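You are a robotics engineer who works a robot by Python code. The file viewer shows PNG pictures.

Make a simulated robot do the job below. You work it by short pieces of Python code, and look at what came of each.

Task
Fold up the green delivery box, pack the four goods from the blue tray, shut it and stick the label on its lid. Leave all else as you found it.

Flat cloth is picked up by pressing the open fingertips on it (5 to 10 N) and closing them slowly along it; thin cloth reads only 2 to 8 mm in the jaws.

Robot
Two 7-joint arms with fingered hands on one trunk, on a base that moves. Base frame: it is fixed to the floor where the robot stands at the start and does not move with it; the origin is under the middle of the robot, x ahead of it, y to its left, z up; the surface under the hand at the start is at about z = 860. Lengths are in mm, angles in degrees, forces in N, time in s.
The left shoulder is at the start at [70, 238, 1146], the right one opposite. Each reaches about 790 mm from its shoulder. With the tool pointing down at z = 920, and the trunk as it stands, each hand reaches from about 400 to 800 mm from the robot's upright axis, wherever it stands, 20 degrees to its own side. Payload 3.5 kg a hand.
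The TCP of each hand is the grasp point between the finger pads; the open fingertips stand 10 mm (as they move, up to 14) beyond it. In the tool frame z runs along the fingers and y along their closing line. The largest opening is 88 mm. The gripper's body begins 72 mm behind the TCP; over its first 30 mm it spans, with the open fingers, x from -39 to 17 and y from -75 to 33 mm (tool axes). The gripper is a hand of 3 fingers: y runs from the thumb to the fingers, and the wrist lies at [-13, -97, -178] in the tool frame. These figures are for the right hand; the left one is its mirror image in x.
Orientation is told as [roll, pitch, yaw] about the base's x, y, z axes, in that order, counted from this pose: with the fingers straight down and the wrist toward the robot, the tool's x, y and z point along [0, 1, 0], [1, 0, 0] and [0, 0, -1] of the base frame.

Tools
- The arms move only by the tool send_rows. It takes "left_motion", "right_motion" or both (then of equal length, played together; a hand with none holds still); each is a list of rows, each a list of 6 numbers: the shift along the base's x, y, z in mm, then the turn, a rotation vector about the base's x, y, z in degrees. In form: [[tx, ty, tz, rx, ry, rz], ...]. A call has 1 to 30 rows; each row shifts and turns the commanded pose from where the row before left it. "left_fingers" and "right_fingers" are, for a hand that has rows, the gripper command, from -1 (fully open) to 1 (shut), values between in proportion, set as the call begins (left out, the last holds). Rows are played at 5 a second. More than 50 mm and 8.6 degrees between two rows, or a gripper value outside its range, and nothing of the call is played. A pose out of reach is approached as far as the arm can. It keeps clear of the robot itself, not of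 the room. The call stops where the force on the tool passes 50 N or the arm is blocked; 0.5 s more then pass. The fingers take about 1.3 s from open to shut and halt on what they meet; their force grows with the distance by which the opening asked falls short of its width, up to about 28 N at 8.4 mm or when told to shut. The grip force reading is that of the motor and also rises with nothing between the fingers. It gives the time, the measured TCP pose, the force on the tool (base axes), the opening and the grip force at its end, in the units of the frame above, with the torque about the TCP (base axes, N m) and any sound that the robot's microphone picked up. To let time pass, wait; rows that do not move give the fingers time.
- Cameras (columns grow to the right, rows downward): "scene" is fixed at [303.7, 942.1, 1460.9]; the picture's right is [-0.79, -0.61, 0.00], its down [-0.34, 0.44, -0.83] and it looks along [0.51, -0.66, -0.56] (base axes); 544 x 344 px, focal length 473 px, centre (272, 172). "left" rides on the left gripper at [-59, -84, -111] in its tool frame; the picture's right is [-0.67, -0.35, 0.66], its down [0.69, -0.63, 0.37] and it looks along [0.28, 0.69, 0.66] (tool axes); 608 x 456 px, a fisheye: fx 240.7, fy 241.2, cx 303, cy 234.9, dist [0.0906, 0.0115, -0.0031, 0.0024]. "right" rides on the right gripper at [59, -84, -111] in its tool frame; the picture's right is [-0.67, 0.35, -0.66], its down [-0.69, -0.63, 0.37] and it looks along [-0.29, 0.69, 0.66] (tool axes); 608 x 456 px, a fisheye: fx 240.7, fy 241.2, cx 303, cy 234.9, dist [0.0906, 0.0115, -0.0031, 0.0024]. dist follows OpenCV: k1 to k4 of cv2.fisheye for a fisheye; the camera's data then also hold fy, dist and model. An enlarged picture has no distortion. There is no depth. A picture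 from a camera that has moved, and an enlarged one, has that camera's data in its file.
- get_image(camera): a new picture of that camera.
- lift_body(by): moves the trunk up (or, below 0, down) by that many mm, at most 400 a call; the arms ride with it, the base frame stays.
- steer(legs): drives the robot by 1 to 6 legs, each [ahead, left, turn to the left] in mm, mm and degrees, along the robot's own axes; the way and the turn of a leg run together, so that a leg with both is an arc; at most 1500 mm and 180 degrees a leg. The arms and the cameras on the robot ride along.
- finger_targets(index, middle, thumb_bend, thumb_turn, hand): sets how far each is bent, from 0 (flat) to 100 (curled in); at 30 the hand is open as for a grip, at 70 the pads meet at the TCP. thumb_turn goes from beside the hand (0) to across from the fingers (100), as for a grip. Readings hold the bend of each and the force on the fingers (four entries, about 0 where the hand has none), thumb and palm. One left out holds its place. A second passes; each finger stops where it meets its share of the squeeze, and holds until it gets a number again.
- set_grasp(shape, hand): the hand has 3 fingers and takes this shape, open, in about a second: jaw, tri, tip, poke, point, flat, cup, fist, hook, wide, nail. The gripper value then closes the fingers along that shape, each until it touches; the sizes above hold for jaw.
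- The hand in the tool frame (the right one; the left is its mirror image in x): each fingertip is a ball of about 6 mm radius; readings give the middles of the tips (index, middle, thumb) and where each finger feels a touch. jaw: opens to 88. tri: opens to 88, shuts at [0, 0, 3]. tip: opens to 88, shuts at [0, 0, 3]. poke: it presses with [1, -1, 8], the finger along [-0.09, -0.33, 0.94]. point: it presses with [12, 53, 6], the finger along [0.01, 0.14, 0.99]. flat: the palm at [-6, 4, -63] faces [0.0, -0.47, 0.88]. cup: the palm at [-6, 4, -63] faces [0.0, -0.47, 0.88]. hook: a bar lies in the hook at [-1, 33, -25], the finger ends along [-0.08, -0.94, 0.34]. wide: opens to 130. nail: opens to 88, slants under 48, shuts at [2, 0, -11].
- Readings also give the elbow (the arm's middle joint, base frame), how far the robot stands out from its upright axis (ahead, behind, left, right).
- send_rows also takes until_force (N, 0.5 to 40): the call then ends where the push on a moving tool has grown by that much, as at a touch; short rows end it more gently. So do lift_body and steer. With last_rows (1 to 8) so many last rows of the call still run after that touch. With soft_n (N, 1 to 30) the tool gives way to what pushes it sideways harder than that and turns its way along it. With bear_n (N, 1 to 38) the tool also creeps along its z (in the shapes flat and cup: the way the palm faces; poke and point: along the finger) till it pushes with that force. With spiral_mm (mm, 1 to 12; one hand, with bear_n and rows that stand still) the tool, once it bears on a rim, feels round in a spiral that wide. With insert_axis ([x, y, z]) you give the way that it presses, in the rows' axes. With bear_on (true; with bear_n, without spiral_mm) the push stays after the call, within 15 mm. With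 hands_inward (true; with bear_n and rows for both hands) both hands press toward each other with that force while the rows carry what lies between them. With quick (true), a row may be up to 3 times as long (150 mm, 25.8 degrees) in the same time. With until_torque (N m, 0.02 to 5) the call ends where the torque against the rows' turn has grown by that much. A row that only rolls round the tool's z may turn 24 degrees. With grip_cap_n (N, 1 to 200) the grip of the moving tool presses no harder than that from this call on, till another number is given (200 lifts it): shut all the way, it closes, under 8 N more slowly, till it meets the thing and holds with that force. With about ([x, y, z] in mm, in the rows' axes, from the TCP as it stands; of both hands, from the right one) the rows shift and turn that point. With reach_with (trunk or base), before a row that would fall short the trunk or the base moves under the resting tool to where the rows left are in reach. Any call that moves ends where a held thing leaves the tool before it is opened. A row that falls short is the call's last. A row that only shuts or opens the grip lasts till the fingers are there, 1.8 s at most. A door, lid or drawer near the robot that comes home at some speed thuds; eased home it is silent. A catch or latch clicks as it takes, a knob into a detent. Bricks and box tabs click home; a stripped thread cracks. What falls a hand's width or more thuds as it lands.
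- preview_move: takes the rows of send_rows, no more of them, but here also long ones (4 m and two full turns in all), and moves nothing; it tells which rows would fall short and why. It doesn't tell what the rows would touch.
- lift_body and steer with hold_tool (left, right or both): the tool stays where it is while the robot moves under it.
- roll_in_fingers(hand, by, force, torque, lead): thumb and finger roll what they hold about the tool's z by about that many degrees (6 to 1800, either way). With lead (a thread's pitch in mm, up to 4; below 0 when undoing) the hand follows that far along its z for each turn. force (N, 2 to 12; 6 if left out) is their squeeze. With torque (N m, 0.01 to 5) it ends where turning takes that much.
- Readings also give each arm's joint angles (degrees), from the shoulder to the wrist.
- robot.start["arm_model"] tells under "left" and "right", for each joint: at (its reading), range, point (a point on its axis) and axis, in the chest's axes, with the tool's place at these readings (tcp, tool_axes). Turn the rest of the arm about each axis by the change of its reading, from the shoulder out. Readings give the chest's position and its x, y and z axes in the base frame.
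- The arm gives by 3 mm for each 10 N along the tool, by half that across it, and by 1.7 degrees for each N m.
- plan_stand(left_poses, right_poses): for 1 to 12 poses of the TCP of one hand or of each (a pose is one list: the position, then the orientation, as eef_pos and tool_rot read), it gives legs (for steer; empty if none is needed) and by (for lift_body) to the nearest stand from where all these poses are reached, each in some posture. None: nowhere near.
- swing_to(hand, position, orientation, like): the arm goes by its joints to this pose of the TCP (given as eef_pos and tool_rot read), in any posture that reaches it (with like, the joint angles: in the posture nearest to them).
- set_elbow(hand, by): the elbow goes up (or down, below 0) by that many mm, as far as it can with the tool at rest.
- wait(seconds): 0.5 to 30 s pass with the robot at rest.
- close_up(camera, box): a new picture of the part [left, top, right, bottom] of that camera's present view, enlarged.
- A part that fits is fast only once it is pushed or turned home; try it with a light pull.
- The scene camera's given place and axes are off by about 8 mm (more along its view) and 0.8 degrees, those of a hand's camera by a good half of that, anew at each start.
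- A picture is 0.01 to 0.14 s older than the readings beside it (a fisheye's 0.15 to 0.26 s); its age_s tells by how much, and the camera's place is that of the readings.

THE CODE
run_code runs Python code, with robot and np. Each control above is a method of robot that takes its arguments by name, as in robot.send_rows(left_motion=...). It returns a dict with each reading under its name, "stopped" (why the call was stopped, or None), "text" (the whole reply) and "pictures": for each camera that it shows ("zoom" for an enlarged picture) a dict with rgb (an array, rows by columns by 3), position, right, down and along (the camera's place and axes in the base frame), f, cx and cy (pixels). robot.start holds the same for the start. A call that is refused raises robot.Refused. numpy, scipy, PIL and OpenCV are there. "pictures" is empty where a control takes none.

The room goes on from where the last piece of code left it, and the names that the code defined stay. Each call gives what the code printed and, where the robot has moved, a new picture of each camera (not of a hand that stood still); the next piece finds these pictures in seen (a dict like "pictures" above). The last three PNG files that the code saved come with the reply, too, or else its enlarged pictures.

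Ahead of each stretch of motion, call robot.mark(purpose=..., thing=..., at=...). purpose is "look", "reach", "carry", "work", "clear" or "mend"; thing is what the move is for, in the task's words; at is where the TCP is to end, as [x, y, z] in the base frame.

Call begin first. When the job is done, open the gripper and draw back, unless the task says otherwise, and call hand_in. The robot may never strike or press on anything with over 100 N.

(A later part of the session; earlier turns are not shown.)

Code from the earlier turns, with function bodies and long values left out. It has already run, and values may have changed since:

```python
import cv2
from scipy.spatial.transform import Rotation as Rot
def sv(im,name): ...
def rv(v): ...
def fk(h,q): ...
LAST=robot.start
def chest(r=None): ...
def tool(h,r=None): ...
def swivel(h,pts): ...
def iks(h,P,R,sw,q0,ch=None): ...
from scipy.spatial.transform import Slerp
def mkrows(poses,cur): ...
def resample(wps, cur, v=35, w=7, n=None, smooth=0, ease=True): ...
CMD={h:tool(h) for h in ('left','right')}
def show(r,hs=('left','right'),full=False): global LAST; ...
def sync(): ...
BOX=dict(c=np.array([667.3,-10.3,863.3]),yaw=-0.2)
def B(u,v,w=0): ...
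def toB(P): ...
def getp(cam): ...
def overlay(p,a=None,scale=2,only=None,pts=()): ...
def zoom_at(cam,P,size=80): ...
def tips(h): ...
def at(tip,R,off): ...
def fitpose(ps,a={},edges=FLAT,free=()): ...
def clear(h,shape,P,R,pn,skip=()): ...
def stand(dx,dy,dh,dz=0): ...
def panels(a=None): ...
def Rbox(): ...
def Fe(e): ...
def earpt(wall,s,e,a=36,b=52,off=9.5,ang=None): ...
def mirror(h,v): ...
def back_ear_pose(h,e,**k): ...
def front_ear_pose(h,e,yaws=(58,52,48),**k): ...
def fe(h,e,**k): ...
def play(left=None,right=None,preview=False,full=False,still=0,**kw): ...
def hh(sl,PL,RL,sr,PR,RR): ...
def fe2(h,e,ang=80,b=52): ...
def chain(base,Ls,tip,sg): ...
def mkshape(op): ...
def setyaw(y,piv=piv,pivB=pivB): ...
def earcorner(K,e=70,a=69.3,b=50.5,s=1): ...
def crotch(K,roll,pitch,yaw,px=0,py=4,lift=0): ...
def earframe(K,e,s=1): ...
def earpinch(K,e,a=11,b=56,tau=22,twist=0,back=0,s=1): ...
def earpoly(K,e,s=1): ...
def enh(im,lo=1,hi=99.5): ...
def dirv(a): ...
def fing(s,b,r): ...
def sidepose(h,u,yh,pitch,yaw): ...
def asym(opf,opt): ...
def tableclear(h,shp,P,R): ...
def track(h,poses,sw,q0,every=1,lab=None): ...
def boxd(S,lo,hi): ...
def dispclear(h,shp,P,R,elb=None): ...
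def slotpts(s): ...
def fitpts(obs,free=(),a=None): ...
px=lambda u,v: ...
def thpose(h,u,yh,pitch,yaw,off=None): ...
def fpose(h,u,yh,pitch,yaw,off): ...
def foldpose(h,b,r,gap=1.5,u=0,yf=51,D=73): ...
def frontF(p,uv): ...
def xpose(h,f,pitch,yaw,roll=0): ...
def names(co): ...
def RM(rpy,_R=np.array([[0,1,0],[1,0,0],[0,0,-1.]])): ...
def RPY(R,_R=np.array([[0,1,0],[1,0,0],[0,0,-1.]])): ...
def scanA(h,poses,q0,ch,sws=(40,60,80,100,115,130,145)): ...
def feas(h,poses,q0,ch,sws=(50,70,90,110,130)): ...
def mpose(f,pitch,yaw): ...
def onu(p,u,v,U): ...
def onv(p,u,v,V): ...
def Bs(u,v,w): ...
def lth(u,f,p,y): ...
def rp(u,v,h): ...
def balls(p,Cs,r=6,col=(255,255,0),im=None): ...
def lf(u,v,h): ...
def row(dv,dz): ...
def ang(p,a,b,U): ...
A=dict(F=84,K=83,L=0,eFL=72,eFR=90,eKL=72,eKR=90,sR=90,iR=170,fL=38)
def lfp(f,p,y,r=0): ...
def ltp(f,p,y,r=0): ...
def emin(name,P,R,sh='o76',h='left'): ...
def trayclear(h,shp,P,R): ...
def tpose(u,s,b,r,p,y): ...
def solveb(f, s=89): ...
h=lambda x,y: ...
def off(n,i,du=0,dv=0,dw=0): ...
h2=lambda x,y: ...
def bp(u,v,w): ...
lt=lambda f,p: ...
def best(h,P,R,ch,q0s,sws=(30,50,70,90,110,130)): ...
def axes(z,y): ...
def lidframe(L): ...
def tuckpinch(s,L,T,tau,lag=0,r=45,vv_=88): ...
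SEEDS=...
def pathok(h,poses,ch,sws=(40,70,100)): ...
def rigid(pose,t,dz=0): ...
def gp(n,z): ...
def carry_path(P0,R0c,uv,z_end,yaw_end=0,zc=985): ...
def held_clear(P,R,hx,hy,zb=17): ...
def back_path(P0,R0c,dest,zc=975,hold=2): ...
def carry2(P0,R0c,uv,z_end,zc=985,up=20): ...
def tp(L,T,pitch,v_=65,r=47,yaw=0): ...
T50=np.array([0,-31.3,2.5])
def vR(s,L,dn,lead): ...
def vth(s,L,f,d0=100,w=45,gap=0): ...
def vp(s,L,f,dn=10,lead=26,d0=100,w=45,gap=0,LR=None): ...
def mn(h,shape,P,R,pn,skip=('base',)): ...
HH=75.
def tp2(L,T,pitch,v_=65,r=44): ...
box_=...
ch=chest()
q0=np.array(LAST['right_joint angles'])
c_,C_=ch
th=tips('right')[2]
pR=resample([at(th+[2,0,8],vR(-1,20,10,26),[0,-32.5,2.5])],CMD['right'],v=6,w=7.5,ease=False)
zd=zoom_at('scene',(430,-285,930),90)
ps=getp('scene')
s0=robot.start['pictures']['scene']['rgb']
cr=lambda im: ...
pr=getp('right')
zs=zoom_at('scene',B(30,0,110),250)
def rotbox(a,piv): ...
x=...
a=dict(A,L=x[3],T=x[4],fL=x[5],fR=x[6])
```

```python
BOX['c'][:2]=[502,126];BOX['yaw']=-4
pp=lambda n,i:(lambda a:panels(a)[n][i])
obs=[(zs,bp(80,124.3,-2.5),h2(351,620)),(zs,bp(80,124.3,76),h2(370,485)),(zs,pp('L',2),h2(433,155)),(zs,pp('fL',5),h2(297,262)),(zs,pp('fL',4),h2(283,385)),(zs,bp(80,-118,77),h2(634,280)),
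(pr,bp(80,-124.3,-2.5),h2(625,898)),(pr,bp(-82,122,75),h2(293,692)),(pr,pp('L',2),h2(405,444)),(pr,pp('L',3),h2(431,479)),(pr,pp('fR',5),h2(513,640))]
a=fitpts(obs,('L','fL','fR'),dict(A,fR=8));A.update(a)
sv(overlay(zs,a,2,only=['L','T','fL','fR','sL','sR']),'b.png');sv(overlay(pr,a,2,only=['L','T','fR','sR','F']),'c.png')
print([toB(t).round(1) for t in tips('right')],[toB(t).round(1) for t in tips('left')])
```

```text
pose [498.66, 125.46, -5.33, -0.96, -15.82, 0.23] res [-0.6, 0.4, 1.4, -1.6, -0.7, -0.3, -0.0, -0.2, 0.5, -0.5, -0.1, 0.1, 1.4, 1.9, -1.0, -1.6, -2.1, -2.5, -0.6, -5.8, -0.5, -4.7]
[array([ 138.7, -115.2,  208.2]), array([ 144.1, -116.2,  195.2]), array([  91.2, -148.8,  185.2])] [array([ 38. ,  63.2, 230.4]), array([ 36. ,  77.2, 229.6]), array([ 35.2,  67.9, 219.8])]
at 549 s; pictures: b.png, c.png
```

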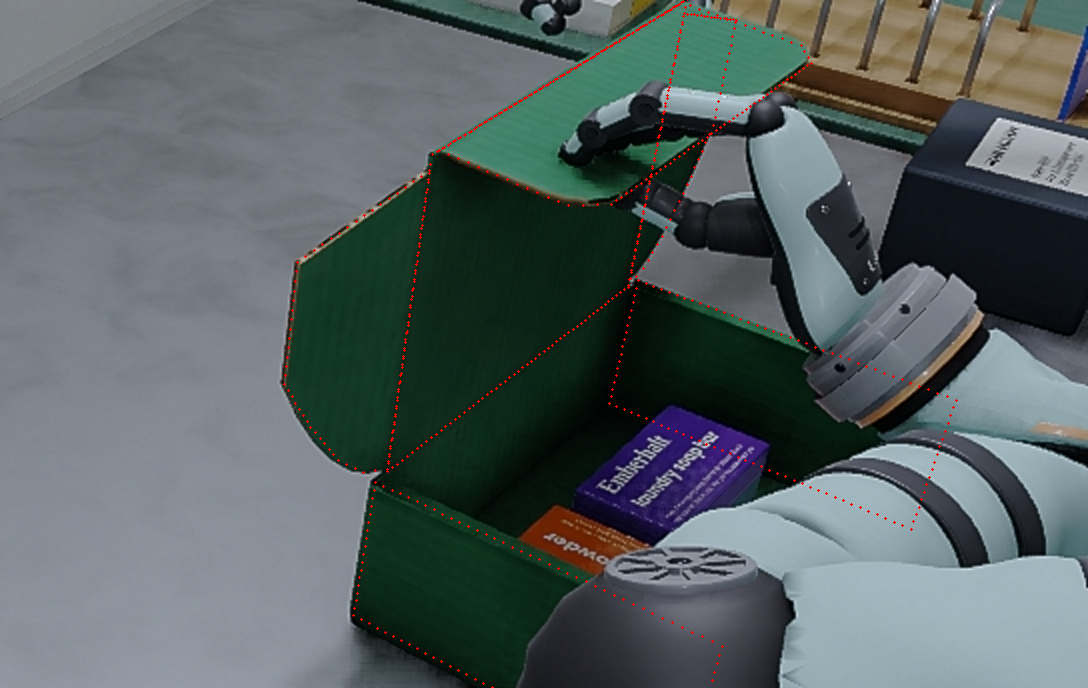

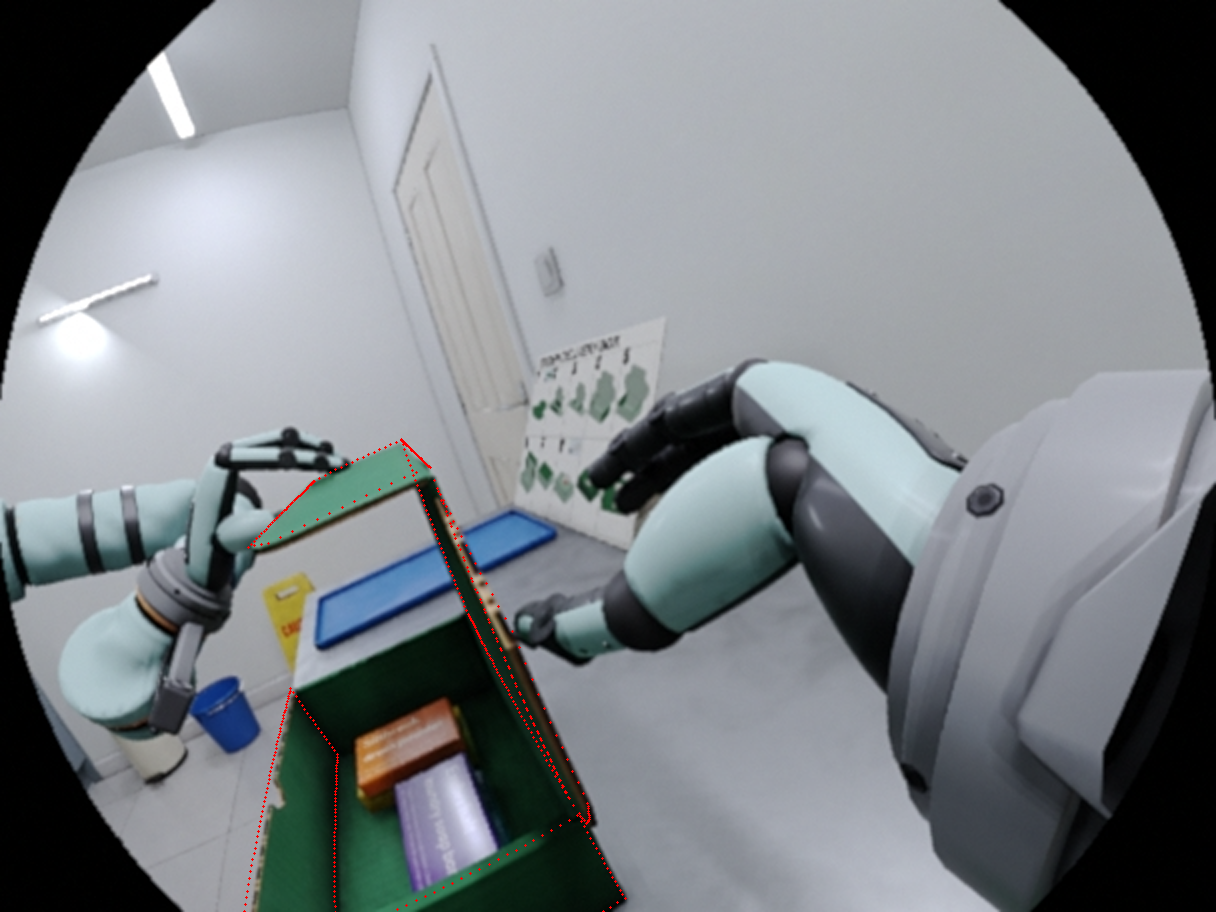

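```python
A.update(fR=2,T=95,L=-1.0)
T76=np.array([0,-44.5,2.]);FI=np.array([5,44,3.]);FM=np.array([-9,44,3.]);FC=(FI+FM)/2
def ypose(s,f,fpt,zh,w=48,gap=0,D=88.5,lift=0,L=-1.3):
    # thumb on the flap at angle f, at the distance D from the finger point
    fp=np.array(fpt,float);t0=toB(vth(s,L,f,100,w,gap));hd=np.hypot(*(fp-t0)[:2]);dz=np.sqrt(D**2-hd**2);t0[2]=fp[2]-dz
    R=Rbox()@axes(zh,(fp-t0));y=Rbox()@(fp-t0)/D;x=R[:,0]
    z=np.array(Rbox()@np.array(zh,float));z-=y*(z@y);z/=np.linalg.norm(z);R=np.c_[np.cross(y,z),y,z]
    P=B(*fp)-R@FC;low=min((P+R@FI)[2],(P+R@FM)[2]);P=P+[0,0,B(*fp)[2]-low+lift]
    return P,R
FP=(72,-85,236)
def zh(f): t=f/92;return np.array([-.3,.45,-.84])*(1-t)+np.array([.05,.86,-.5])*t
ks=[(0,8,14),(0,7,0),(0,0,0),(20,0,0),(40,0,0),(60,0,0),(80,0,0),(93,0,0)]
seq=[ypose(-1,f,FP,zh(f),gap=g,lift=l) for f,g,l in ks]
PLc,RLc=tool('left')
for (f,g,l),(P,R) in zip(ks,seq):
    print(f,toB(P).round(),RPY(R),'th',toB(P+R@T76).round(),'i',toB(P+R@FI).round(),'m',toB(P+R@FM).round(),clear('right','o76',P,R,panels(dict(A,fR=f)),skip=('base',)),hh('o0',PLc,RLc,'o76',P,R))
q=np.array(LAST['right_joint angles']);track('right',[CMD['right']]+seq,90,q);
print(np.degrees(Rot.from_matrix(seq[0][1]@CMD['right'][1].T).magnitude()))
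```

```text
0 [  84. -124.  235.] [  7.8 -25.4 103.9] th [  97. -162.  214.] i [ 66. -88. 252.] m [ 78. -82. 250.] {'idx': ('T', 16), 'mid': ('T', 14), 'th': ('fR', 8), 'palm': ('L', 68), 'body': ('fR', 88)} 139
0 [  84. -124.  221.] [  8.2 -25.8 103.2] th [  96. -162.  199.] i [ 66. -88. 238.] m [ 78. -82. 236.] {'idx': ('T', 2), 'mid': ('T', 0), 'th': ('fR', 5), 'palm': ('L', 55), 'body': ('fR', 76)} 139
0 [  80. -124.  219.] [ 10.7 -28.6  98.3] th [  89. -162.  196.] i [ 65. -87. 238.] m [ 79. -83. 236.] {'idx': ('T', 3), 'mid': ('T', 0), 'th': ('fR', -2), 'palm': ('L', 53), 'body': ('fR', 69)} 139
20 [  71. -124.  217.] [ 12.8 -31.8  85.8] th [  72. -161.  192.] i [ 65. -86. 239.] m [ 79. -84. 236.] {'idx': ('T', 3), 'mid': ('T', 0), 'th': ('fR', -2), 'palm': ('L', 51), 'body': ('fR', 67)} 139
40 [  63. -121.  214.] [ 16.7 -37.1  73. ] th [  56. -155.  185.] i [ 65. -85. 239.] m [ 79. -85. 236.] {'idx': ('T', 4), 'mid': ('T', 0), 'th': ('fR', -1), 'palm': ('L', 49), 'body': ('fR', 65)} 138
60 [  57. -116.  210.] [ 22.8 -43.6  59.7] th [  43. -144.  178.] i [ 65. -84. 240.] m [ 79. -86. 236.] {'idx': ('T', 4), 'mid': ('T', 0), 'th': ('fR', -1), 'palm': ('L', 46), 'body': ('fR', 66)} 137
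80 [  53. -109.  206.] [ 31.3 -50.9  45.6] th [  35. -129.  171.] i [ 66. -83. 241.] m [ 78. -87. 236.] {'idx': ('T', 5), 'mid': ('T', 0), 'th': ('fR', 0), 'palm': ('L', 45), 'body': ('fR', 70)} 136
93 [  51. -103.  204.] [ 38.3 -55.8  35.6] th [  33. -118.  166.] i [ 66. -83. 241.] m [ 78. -87. 236.] {'idx': ('T', 5), 'mid': ('T', 0), 'th': ('fR', 0), 'palm': ('L', 44), 'body': ('fR', 74)} 136
0 [ 603.2  -18.3 1059.2] [ 70.9 -17.9  28.2] q [ 67.  65. -61.  77. -21.  60. 132.] 0.0 elb [ 324. -320. 1110.]
1 [ 570.8   -6.2 1098.2] [  7.8 -25.4 103.9] q [ 91.  56. -69.  62. -58. 106.  71.] 0.0 elb [ 378. -255. 1187.]
2 [ 570.3   -6.1 1083.9] [  8.2 -25.8 103.2] q [ 89.  56. -69.  63. -57. 104.  72.] 0.0 elb [ 377. -258. 1178.]
3 [ 566.9   -5.9 1082.3] [ 10.7 -28.6  98.3] q [ 87.  58. -68.  67. -53.  99.  76.] 0.0 elb [ 369. -270. 1172.]
4 [ 558.3   -4.8 1080.3] [ 12.8 -31.8  85.8] q [ 81.  66. -64.  80. -44.  79.  90.] 0.0 elb [ 340. -308. 1165.]
5 [ 550.6   -1.1 1077.1] [ 16.7 -37.1  73. ] q [ 73.  72. -60.  92. -35.  61.  99.] 0.0 elb [ 311. -335. 1152.]
6 [ 544.6    4.9 1073.5] [ 22.8 -43.6  59.7] q [ 64.  75. -55. 101. -22.  44. 100.] 0.0 elb [ 287. -353. 1135.]
7 [ 541.    12.4 1069.7] [ 31.3 -50.9  45.6] q [ 56.  75. -52. 108.  -1.  31.  86.] 0.0 elb [ 269. -362. 1115.]
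8 [ 540.1   17.8 1067.4] [ 38.3 -55.8  35.6] q [ 52.  74. -52. 111.  21.  28.  65.] 0.0 elb [ 264. -363. 1101.]
75.66218603223894
at 549 s; pictures: none, as the robot has not moved
```

```python
P1,R1=ypose(-1,0,FP,zh(0),gap=9,lift=16)
P0,R0c=CMD['right'];sl=Slerp([0,1],Rot.from_matrix([R0c,R1]))
mid=((P0+P1)/2+Rbox()@np.array([8,0,14]),sl(.5).as_matrix())
pR=resample([mid,(P1,R1)],CMD['right'],v=20,w=8,smooth=1,ease=False)
print([mn('right','o50',P,R,panels(A)) for P,R in pR])
r=play(right=pR,preview=True)
robot.mark(purpose='reach',thing='right corner of the lid',at=[float(x) for x in seq[1][0]])
r=play(right=pR,full=True)
if not r['stopped'] and r['right_elbow'][2]>1050:
    P2,R2=ypose(-1,0,FP,zh(0),gap=7,lift=-14)
    pR=[CMD['right']]+resample([(P2,R2)],CMD['right'],v=4.5,ease=False)
    r=play(right=pR,right_fingers=1-2*76/130,until_force=10,full=True);show(r,('left',))
    print([toB(t).round(1) for t in tips('right')])
pr=getp('right');zs=zoom_at('scene',B(30,0,150),250)
sv(overlay(zs,A,2,only=['L','T','fL','fR','sL','sR']),'b.png');sv(overlay(pr,A,2,only=['L','T','fR','sR','F']),'c.png')
```

```text
[('th', 'fR', 3), ('th', 'fR', 4), ('th', 'fR', 5), ('th', 'fR', 7), ('th', 'fR', 8), ('th', 'fR', 8), ('th', 'fR', 8), ('th', 'fR', 8), ('th', 'fR', 8), ('th', 'fR', 8)]
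10 rows: every row is in reach
right fingertips at the last pose, as now bent (base frame): [[559.0, 19.0, 1110.0], [572.0, 24.0, 1108.0], [578.0, -34.0, 1083.0]]
t 551.4 stopped None
  right [571.9, -6.2, 1098.8] [7.4, -24.9, 104.7] F [0.3, 0.8, 1.1] w 49.9 gf 0.1 ff [0.1, 0.0, 0.0, 0.1, 0.0, 0.0] touch None
     q [88.9, 55.4, -62.9, 63.3, -63.5, 107.8, 73.2] elbow [378.9, -256.5, 1177.9] wide bend [48.0, 47.0, 47.0, 100.0] tips [[5.1, 30.6, 3.1], [-9.0, 30.4, 3.9], [0.6, -31.8, 2.5]]
   ['stops so far: 2, the hardest at 53 N']
   base [45.0, 130.7, 0.3] chest [60.1, 132.3, 1145.3] [-223.0, 231.0]
t 553.9 stopped stopped in row 8 (right hand): the force on the tool changed by as much as was asked; the commanded pose now lies on the row's line, as far along as the tool got
  right [571.4, -7.5, 1082.1] [7.7, -26.5, 103.4] F [0.2, -0.1, 2.3] w 77.4 gf 0.1 ff [0.0, 2.9, 0.1, 0.0, 0.1, 0.0] touch [None, [-11.2, 45.9, 9.7], None]
     q [85.7, 55.9, -61.8, 65.0, -61.8, 104.8, 73.7] elbow [374.7, -262.2, 1163.8] wide bend [35.0, 34.0, 36.0, 98.0] tips [[5.0, 44.6, 2.7], [-10.0, 44.8, 3.7], [-0.1, -44.9, 3.1]]
   ['stops so far: 2, the hardest at 53 N']
   base [45.0, 130.7, 0.3] chest [60.2, 132.1, 1145.3] [-223.0, 231.0]
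t 553.9 stopped stopped in row 8 (right hand): the force on the tool changed by as much as was asked; the commanded pose now lies on the row's line, as far along as the tool got
  left [539.1, 190.7, 1093.4] [-3.1, -81.7, 3.4] F [-0.9, 1.3, 4.2] w 0.0 gf 28.1 ff [20.3, 9.8, 0.1, 0.1, 26.1, 0.1] touch [[-5.2, 0.2, 3.9], [8.5, 0.5, 4.1], [-0.3, -2.0, 2.0]]
   ['stops so far: 2, the hardest at 53 N']
[array([ 66.6, -88.7, 236.9]), array([ 80.1, -82.5, 234.3]), array([  96.9, -162.5,  196. ])]
at 554 s; pictures: scene, right, b.png, c.png
```

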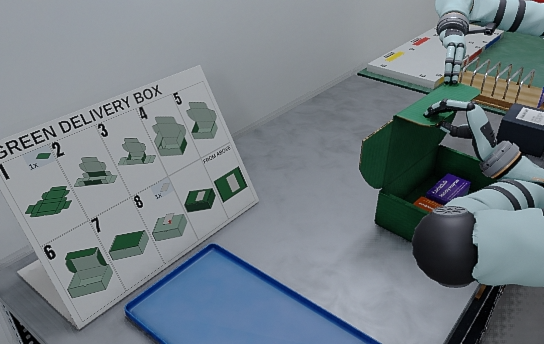

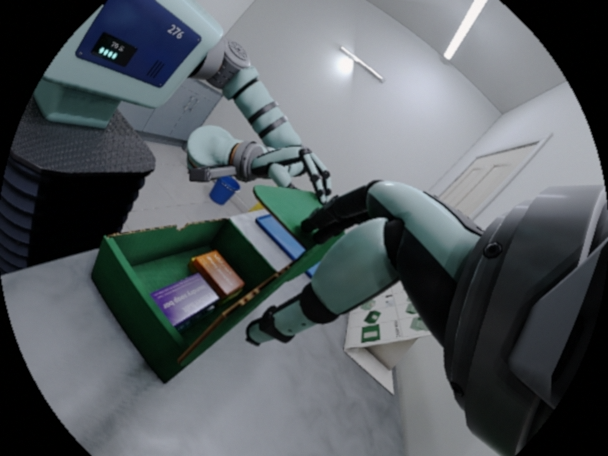

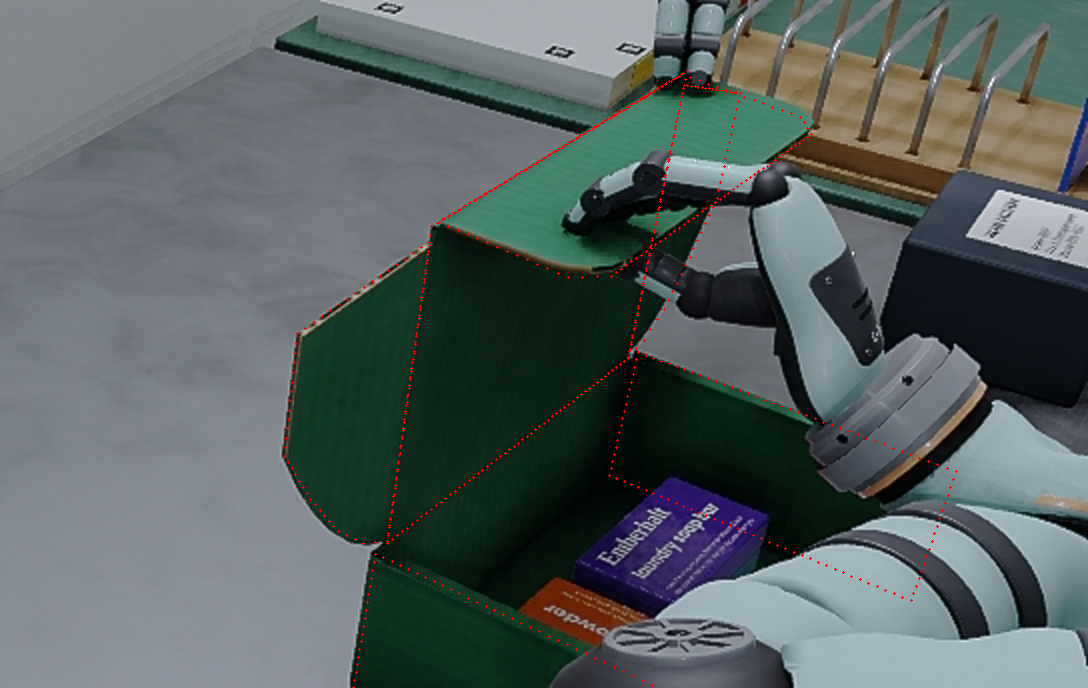

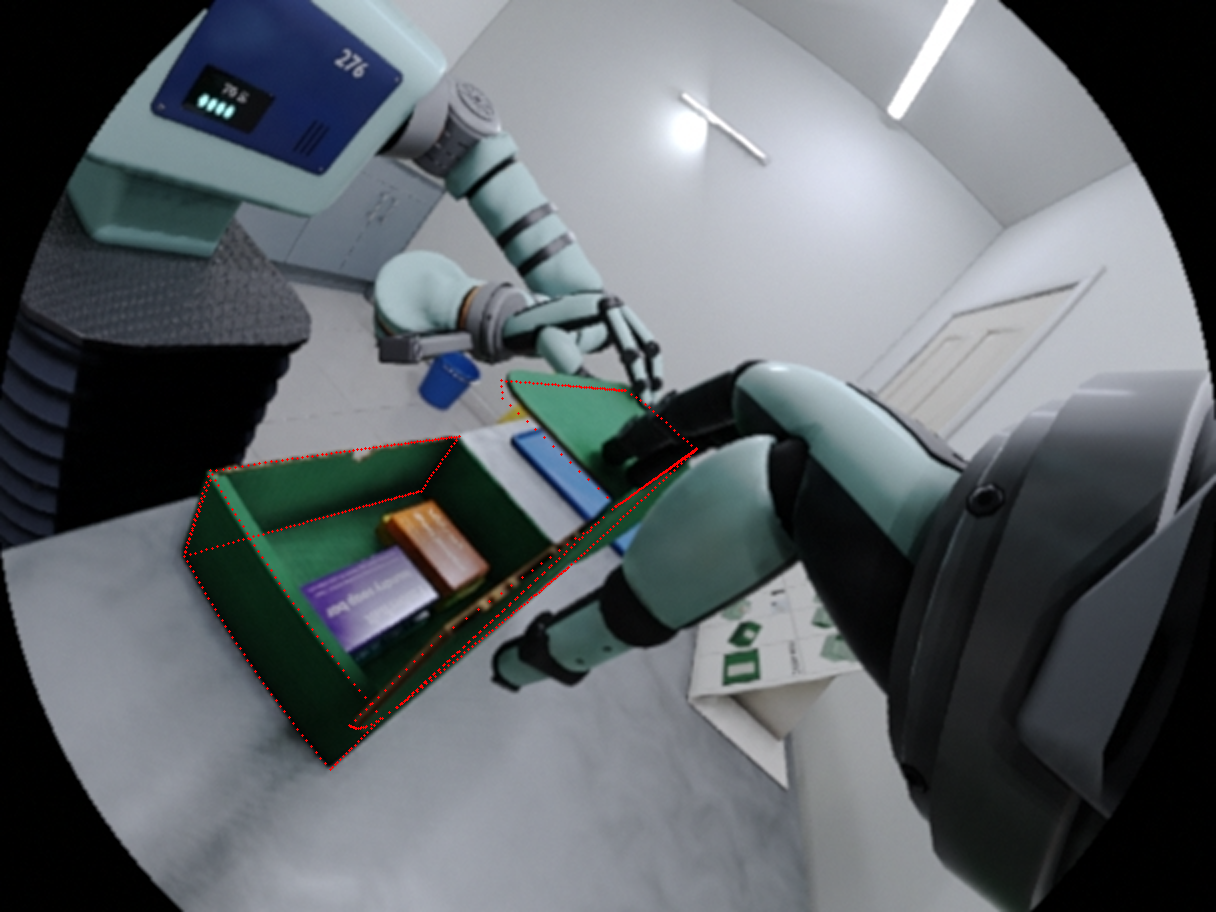

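```python
FP=(68,-85,234.3)
ks=[(0,6,0),(0,4,-3.5),(0,1,-7),(8,0,-7),(18,0,-7),(28,0,-7),(38,0,-7),(48,0,-7)]
pR=[ypose(-1,f,FP,zh(f),gap=g,lift=l) for f,g,l in ks]
print([round(np.linalg.norm(x[3:]),1) for x in np.array(mkrows(pR,CMD['right']))])
robot.mark(purpose='work',thing='right side flap of the lid',at=[float(x) for x in ypose(-1,93,FP,zh(93))[0]])
r=play(right=pR,full=True);show(r,('left',))
print([toB(t).round(1) for t in tips('right')])
pr=getp('right');zs=zoom_at('scene',B(30,0,150),250);a=dict(A,fR=48)
sv(overlay(zs,a,2,only=['L','T','fL','fR','sL','sR']),'b.png');sv(overlay(pr,a,2,only=['L','T','fR','sR','F']),'c.png')
```

```text
[np.float64(2.8), np.float64(1.6), np.float64(2.3), np.float64(5.6), np.float64(6.2), np.float64(6.3), np.float64(6.3), np.float64(6.3)]
t 556.0 stopped None
  right [545.8, -0.3, 1068.5] [16.4, -40.5, 71.5] F [3.2, -2.9, 8.0] w 78.3 gf 4.9 ff [4.3, 3.6, 0.1, 0.0, 2.8, 0.0] touch [[3.7, 42.2, 6.3], [-9.5, 46.4, 5.9], [1.7, -38.7, 6.5]]
     q [61.8, 69.7, -46.6, 95.7, -40.4, 58.0, 102.7] elbow [300.1, -343.3, 1115.4] wide bend [35.0, 31.0, 35.0, 99.0] tips [[5.0, 44.6, 2.7], [-8.7, 48.6, 2.7], [-1.4, -40.9, 3.0]]
   ['stops so far: 2, the hardest at 53 N']
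   base [45.0, 130.7, 0.3] chest [59.0, 132.1, 1145.3] [-223.0, 231.0]
t 556.0 stopped None
  left [539.1, 189.8, 1092.6] [-2.8, -81.6, 3.1] F [-2.1, 3.3, 3.0] w 0.0 gf 28.1 ff [20.1, 9.7, 0.1, 0.1, 26.6, 0.1] touch [[-5.5, -0.3, 4.1], [9.3, 0.0, 2.8], [-0.2, -3.9, 1.5]]
   ['stops so far: 2, the hardest at 53 N']
[array([ 61.1, -85.8, 233.3]), array([ 75.2, -83.4, 232.9]), array([  52.5, -149.2,  176.1])]
at 556 s; pictures: scene, right, b.png, c.png
```

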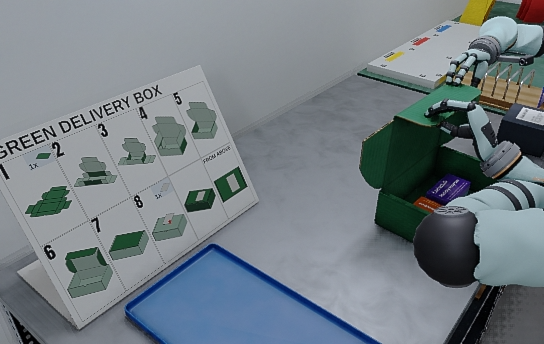

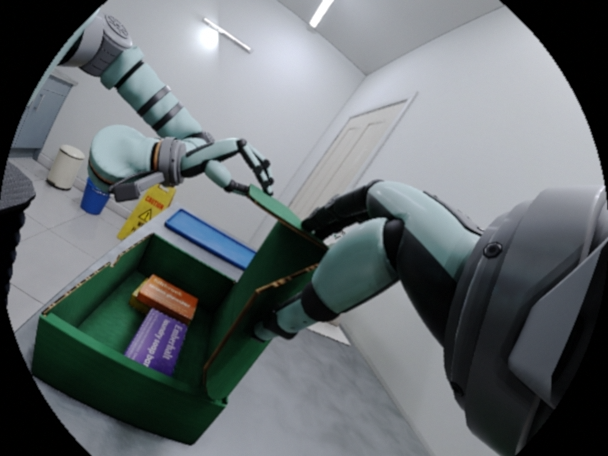

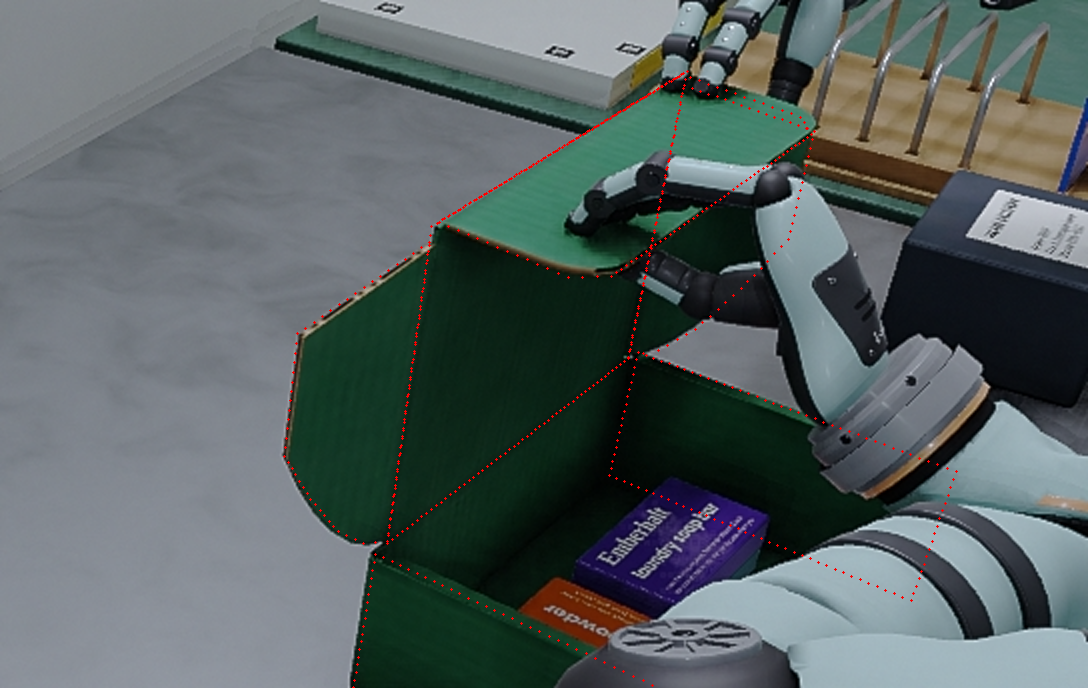

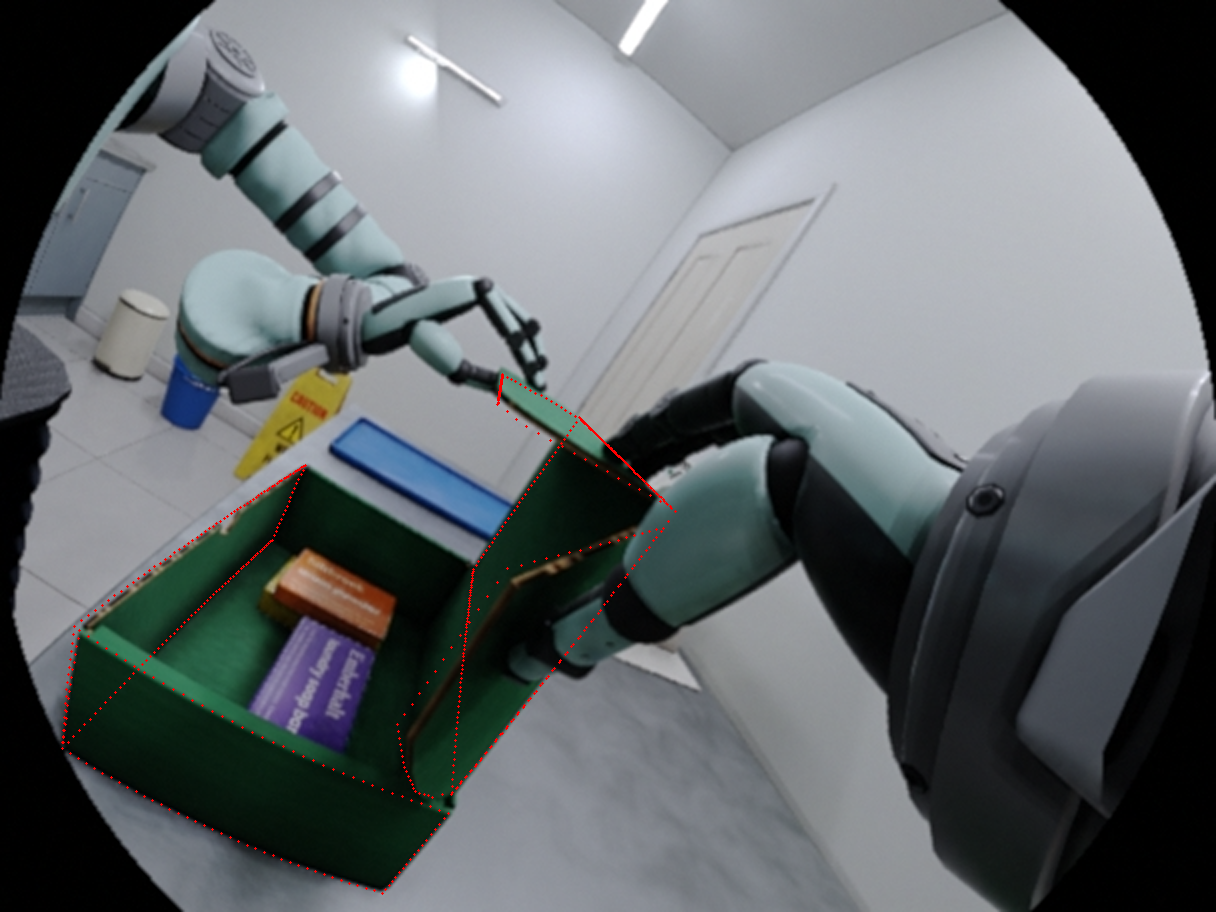

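```python
ks=[(57,0,-7),(66,0,-7),(74,0,-7),(82,0,-7.5),(89,0,-8),(95,0,-8)]
pR=[ypose(-1,f,FP,zh(min(f,92)),gap=g,lift=l) for f,g,l in ks]
r=play(right=pR,full=True);show(r,('left',))
print([toB(t).round(1) for t in tips('right')])
pr=getp('right');pl=getp('left');zs=zoom_at('scene',B(30,0,150),250);a=dict(A,fR=92)
sv(overlay(zs,a,2,only=['L','T','fL','fR','sL','sR']),'b.png');sv(overlay(pr,a,2,only=['L','T','fR','sR','F']),'c.png');sv(overlay(pl,a,2,only=['L','T','fR','fL']),'a.png')
```

```text
t 557.6 stopped None
  right [537.7, 16.7, 1057.1] [37.0, -58.8, 37.7] F [0.5, -3.8, 10.1] w 79.9 gf 5.1 ff [4.5, 4.3, 0.0, 0.1, 2.3, 0.0] touch [[3.9, 41.8, 4.5], [-9.1, 46.8, 3.9], [-0.4, -35.4, 8.6]]
     q [35.1, 60.5, -28.0, 109.5, -23.5, 29.3, 97.6] elbow [243.9, -344.2, 1016.7] wide bend [35.0, 30.0, 36.0, 99.0] tips [[4.9, 46.0, 2.4], [-9.5, 49.4, 2.1], [-1.5, -36.5, 3.8]]
   ['stops so far: 2, the hardest at 53 N']
   base [45.0, 130.7, 0.3] chest [58.5, 131.9, 1145.4] [-223.0, 231.0]
t 557.6 stopped None
  left [539.1, 189.7, 1092.5] [-2.7, -81.7, 3.1] F [-2.5, 3.4, 2.4] w 0.0 gf 28.0 ff [19.8, 9.5, 0.1, 0.0, 26.7, 0.0] touch [[-5.0, -0.2, 4.8], [8.5, 0.2, 2.9], [0.1, -3.5, 2.4]]
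   ['stops so far: 2, the hardest at 53 N']
[array([ 62.1, -85.1, 233.7]), array([ 76.6, -87.5, 232.2]), array([  36.9, -114.5,  160.5])]
at 558 s; pictures: scene, right, b.png, c.png, a.png
```

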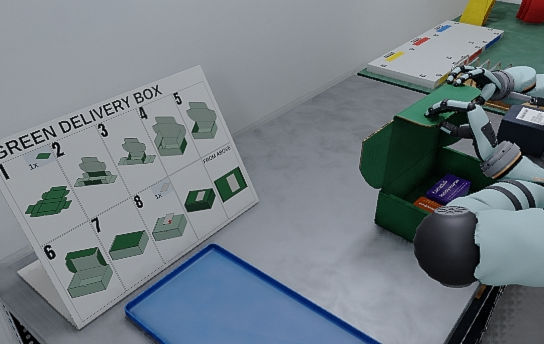

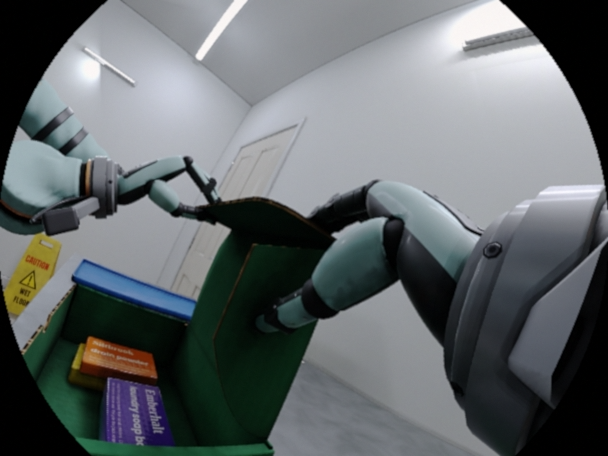

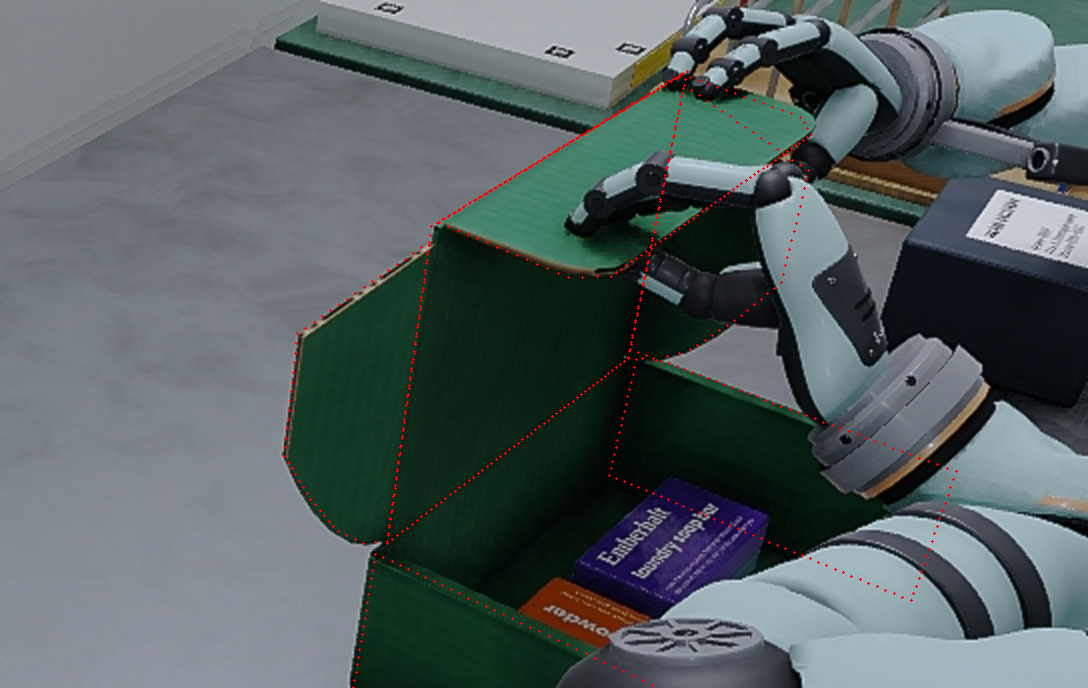

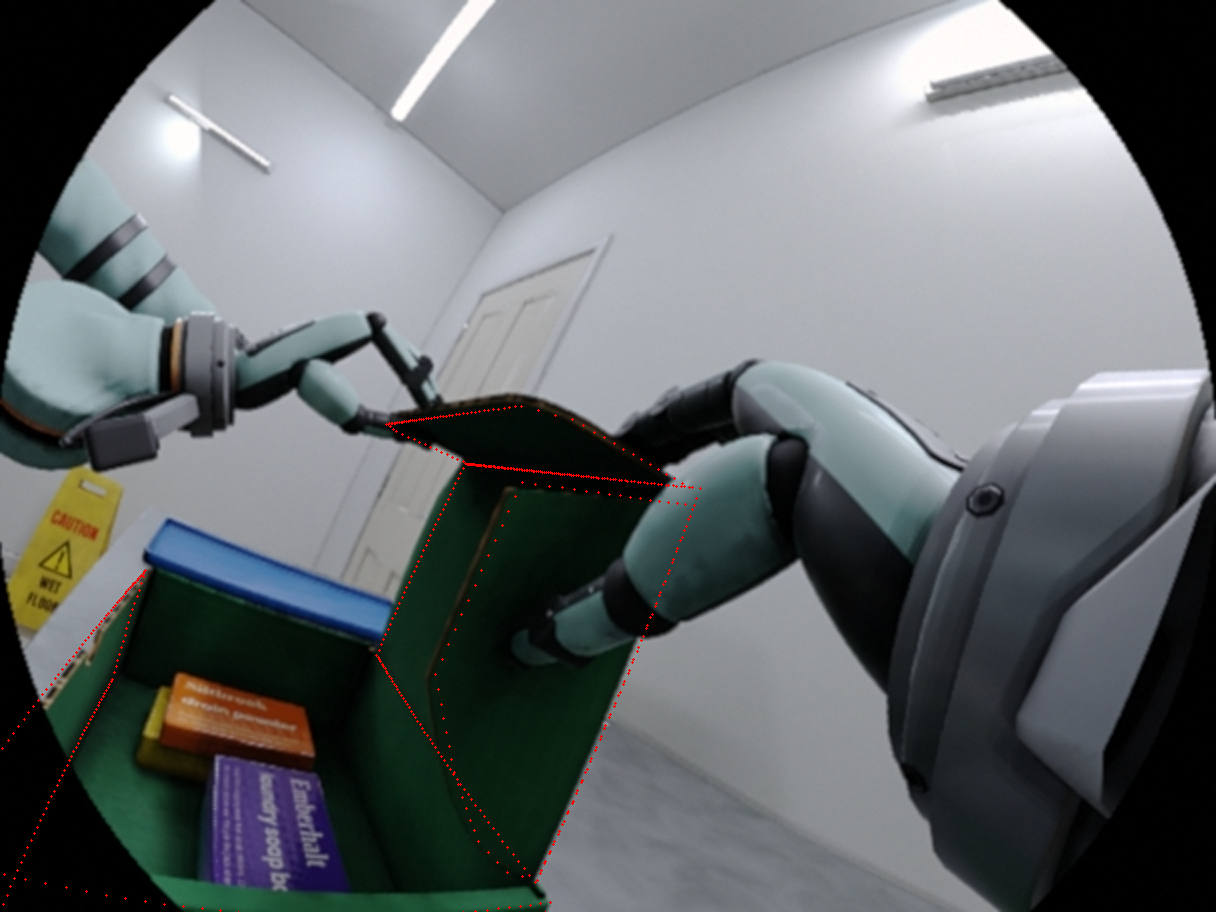

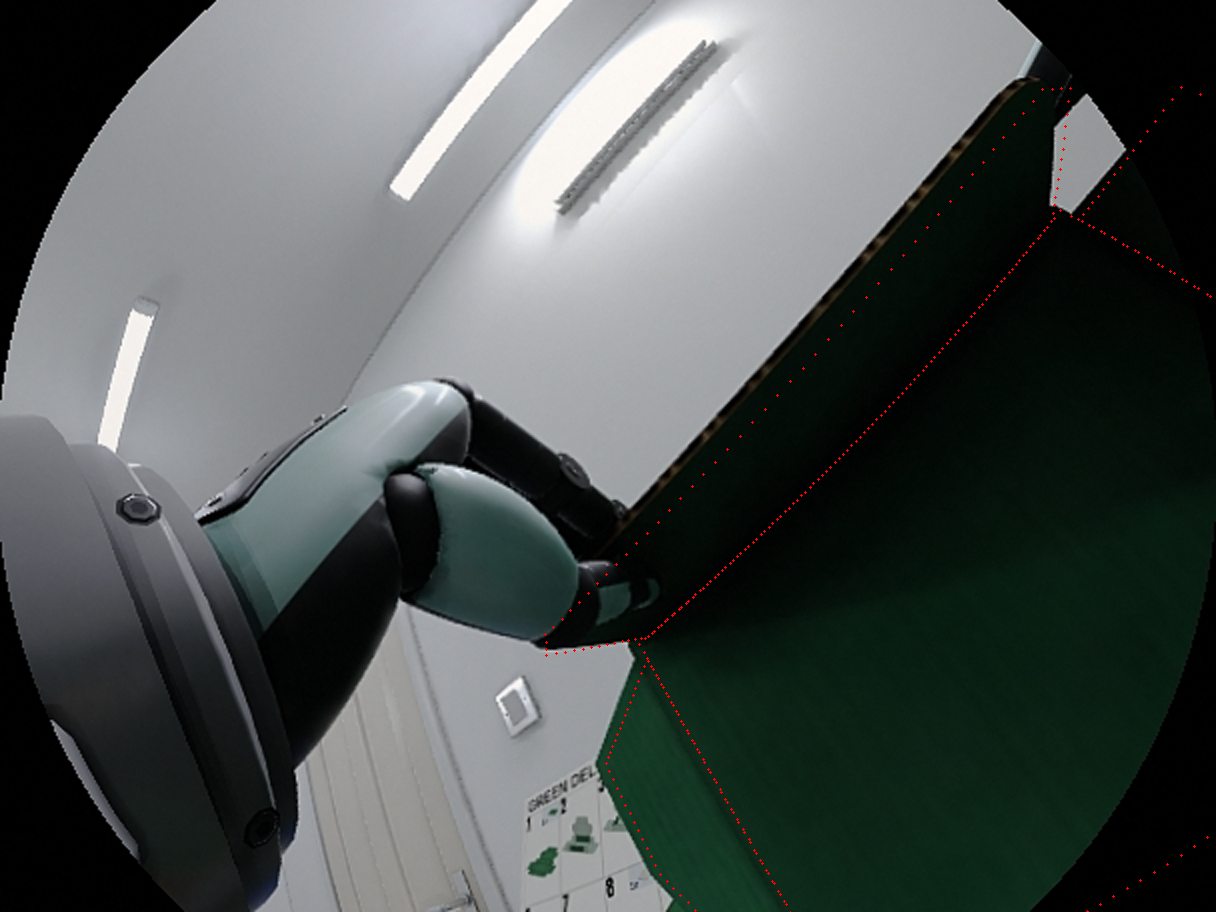

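```python
A.update(fR=95,T=93)
MIR=np.diag([1,-1,1.])
def mirpose(pose):
    P,R=pose;Rb=Rbox();p=toB(P)*[1,-1,1];Rl=Rb@(MIR@(Rb.T@R)@np.diag([-1,1,1.]));return B(*p),Rl
def yL(f,gap=0,lift=0,w=48,FP_=(68,-85,234.3)): return mirpose(ypose(-1,f,FP_,zh(min(max(f,0),92)),gap=gap,lift=lift,w=w))
def hinge_rot(pose,dL,roll=None,piv=FC,h='right'):
    P,R=pose;o=B(80.5,0,HH);ax=Rbox()@np.array([0,-1.,0]);Rr=rv(ax*dL);f=P+R@mirror(h,piv);f2=o+Rr@(f-o)
    R2=rv(ax*(dL if roll is None else roll))@R;return f2-R2@mirror(h,piv),R2
seqL=[yL(-15,8,50),yL(-15,8,0)]+[yL(f) for f in (0,20,40,60,80,94)]
seqL+=[hinge_rot(seqL[-1],dL,dL*.8,h='left') for dL in (15,30,46)]
for P,R in seqL: print(toB(P).round(),RPY(R),'th',toB(P+R@T76).round())
for dz in (0,100):
    ch=stand(0,0,0,dz);print(dz,'L',pathok('left',seqL,ch,sws=(40,70,90,110)))
    sR=[CMD['right']]+[hinge_rot(CMD['right'],dL,dL*.8) for dL in (15,30,46)]
    print('   R',pathok('right',sR,ch,sws=(40,70,90,110)))
for P,R in sR: print(toB(P).round(),RPY(R),'th',toB(P+R@T76).round(),'wrist',(P+R@[-13,-97,-178]).round(),dispclear('right','o76',P,R,np.array([250,-340,1020.])))
```

```text
[ 88. 122. 270.] [  -1.4  -22.7 -126.5] th [109. 156. 251.]
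[ 88. 122. 220.] [  -1.4  -22.7 -126.5] th [109. 156. 201.]
[ 78. 124. 218.] [  -9.2  -27.2 -111.8] th [ 89. 162. 196.]
[ 69. 124. 215.] [-11.  -31.6 -99.5] th [ 72. 161. 190.]
[ 61. 121. 211.] [-14.6 -37.8 -86.9] th [ 56. 155. 183.]
[ 55. 116. 207.] [-20.4 -45.1 -73.7] th [ 43. 144. 174.]
[ 51. 109. 203.] [-28.7 -52.9 -59.6] th [ 35. 129. 167.]
[ 49. 103. 201.] [-36.6 -58.5 -48.7] th [ 32. 117. 162.]
[ 16. 103. 189.] [-16.1 -65.9 -66.9] th [  7. 117. 148.]
[-14. 103. 168.] [ 14.5 -69.  -95.3] th [-13. 117. 126.]
[-38. 103. 138.] [  46.9  -65.6 -125.3] th [-28. 117.  97.]
0 L {}
   R {'B': (23, 90, [51, 73, -53, 109, -141, -32, -107], [35, 70, -52, 115, -140, -49, -148]), 'A': (29, 40, [28, 38, -6, 108, -74, 48, 126], [12, 34, -8, 114, -59, 57, 64])}
100 L {}
   R {'B': (20, 90, [44, 64, -58, 99, -142, -42, -112], [32, 60, -59, 100, -144, -61, -149]), 'A': (42, 40, [22, 33, -11, 98, -66, 53, 102], [9, 30, -13, 99, -59, 70, 42])}
[  49. -103.  193.] [ 37.3 -58.9  37.2] th [  32. -116.  154.] wrist [ 478. -175. 1042.] (58, 53)
[  18. -103.  181.] [ 16.7 -66.5  55.5] th [   9. -116.  140.] wrist [ 451. -172. 1022.] (47, 44)
[ -10. -103.  161.] [-14.6 -69.6  84.7] th [  -9. -116.  119.] wrist [ 429. -170.  995.] (29, 29)
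[ -32. -103.  133.] [-47.7 -66.  115.5] th [ -22. -116.   91.] wrist [ 414. -169.  960.] (5, 9)
at 558 s; pictures: none, as the robot has not moved
```

```python
ch=chest()
for P,R in seqL[1:9:1]: print(RPY(R),best('left',P,R,ch,SEEDS[1:5:1]+[np.array([90,55,-62,63,-63,107,73.])],sws=(60,90)))
print(np.linalg.det(seqL[0][1]))
```

```text
[  -1.4  -22.7 -126.5] {}
[  -9.2  -27.2 -111.8] {'A': (37, 90, [95, 40, -72, 39, -69, 127, 52], [408, 444, 1176]), 'B': (5, 90, [95, 40, -72, 39, -159, -127, -38], [408, 444, 1175])}
[-11.  -31.6 -99.5] {'B': (0, 90, [92, 52, -77, 59, -164, -100, -48], [384, 505, 1178]), 'A': (57, 90, [89, 51, -70, 59, -51, 101, 73], [385, 506, 1166])}
[-14.6 -37.8 -86.9] {'B': (0, 90, [88, 60, -78, 73, -164, -79, -56], [360, 546, 1174]), 'A': (71, 90, [82, 59, -67, 73, -38, 81, 84], [359, 547, 1151])}
[-20.4 -45.1 -73.7] {'B': (5, 60, [57, 50, -30, 83, 159, -74, -33], [332, 551, 1045]), 'A': (61, 60, [57, 50, -30, 83, -62, 74, 106], [332, 551, 1045])}
[-28.7 -52.9 -59.6] {'B': (5, 60, [49, 50, -28, 91, 159, -58, -40], [305, 563, 1017]), 'A': (53, 60, [49, 50, -28, 91, -52, 58, 109], [305, 564, 1017])}
[-36.6 -58.5 -48.7] {'B': (14, 90, [63, 65, -61, 96, -150, -46, -86], [308, 595, 1098]), 'A': (49, 60, [44, 50, -28, 95, -42, 49, 104], [290, 566, 1000])}
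[-16.1 -65.9 -66.9] {'B': (18, 90, [57, 67, -59, 102, -146, -48, -103], [288, 608, 1087]), 'A': (43, 60, [38, 50, -26, 101, -37, 49, 88], [263, 576, 984])}
0.999999999999999
at 558 s; pictures: none, as the robot has not moved
```

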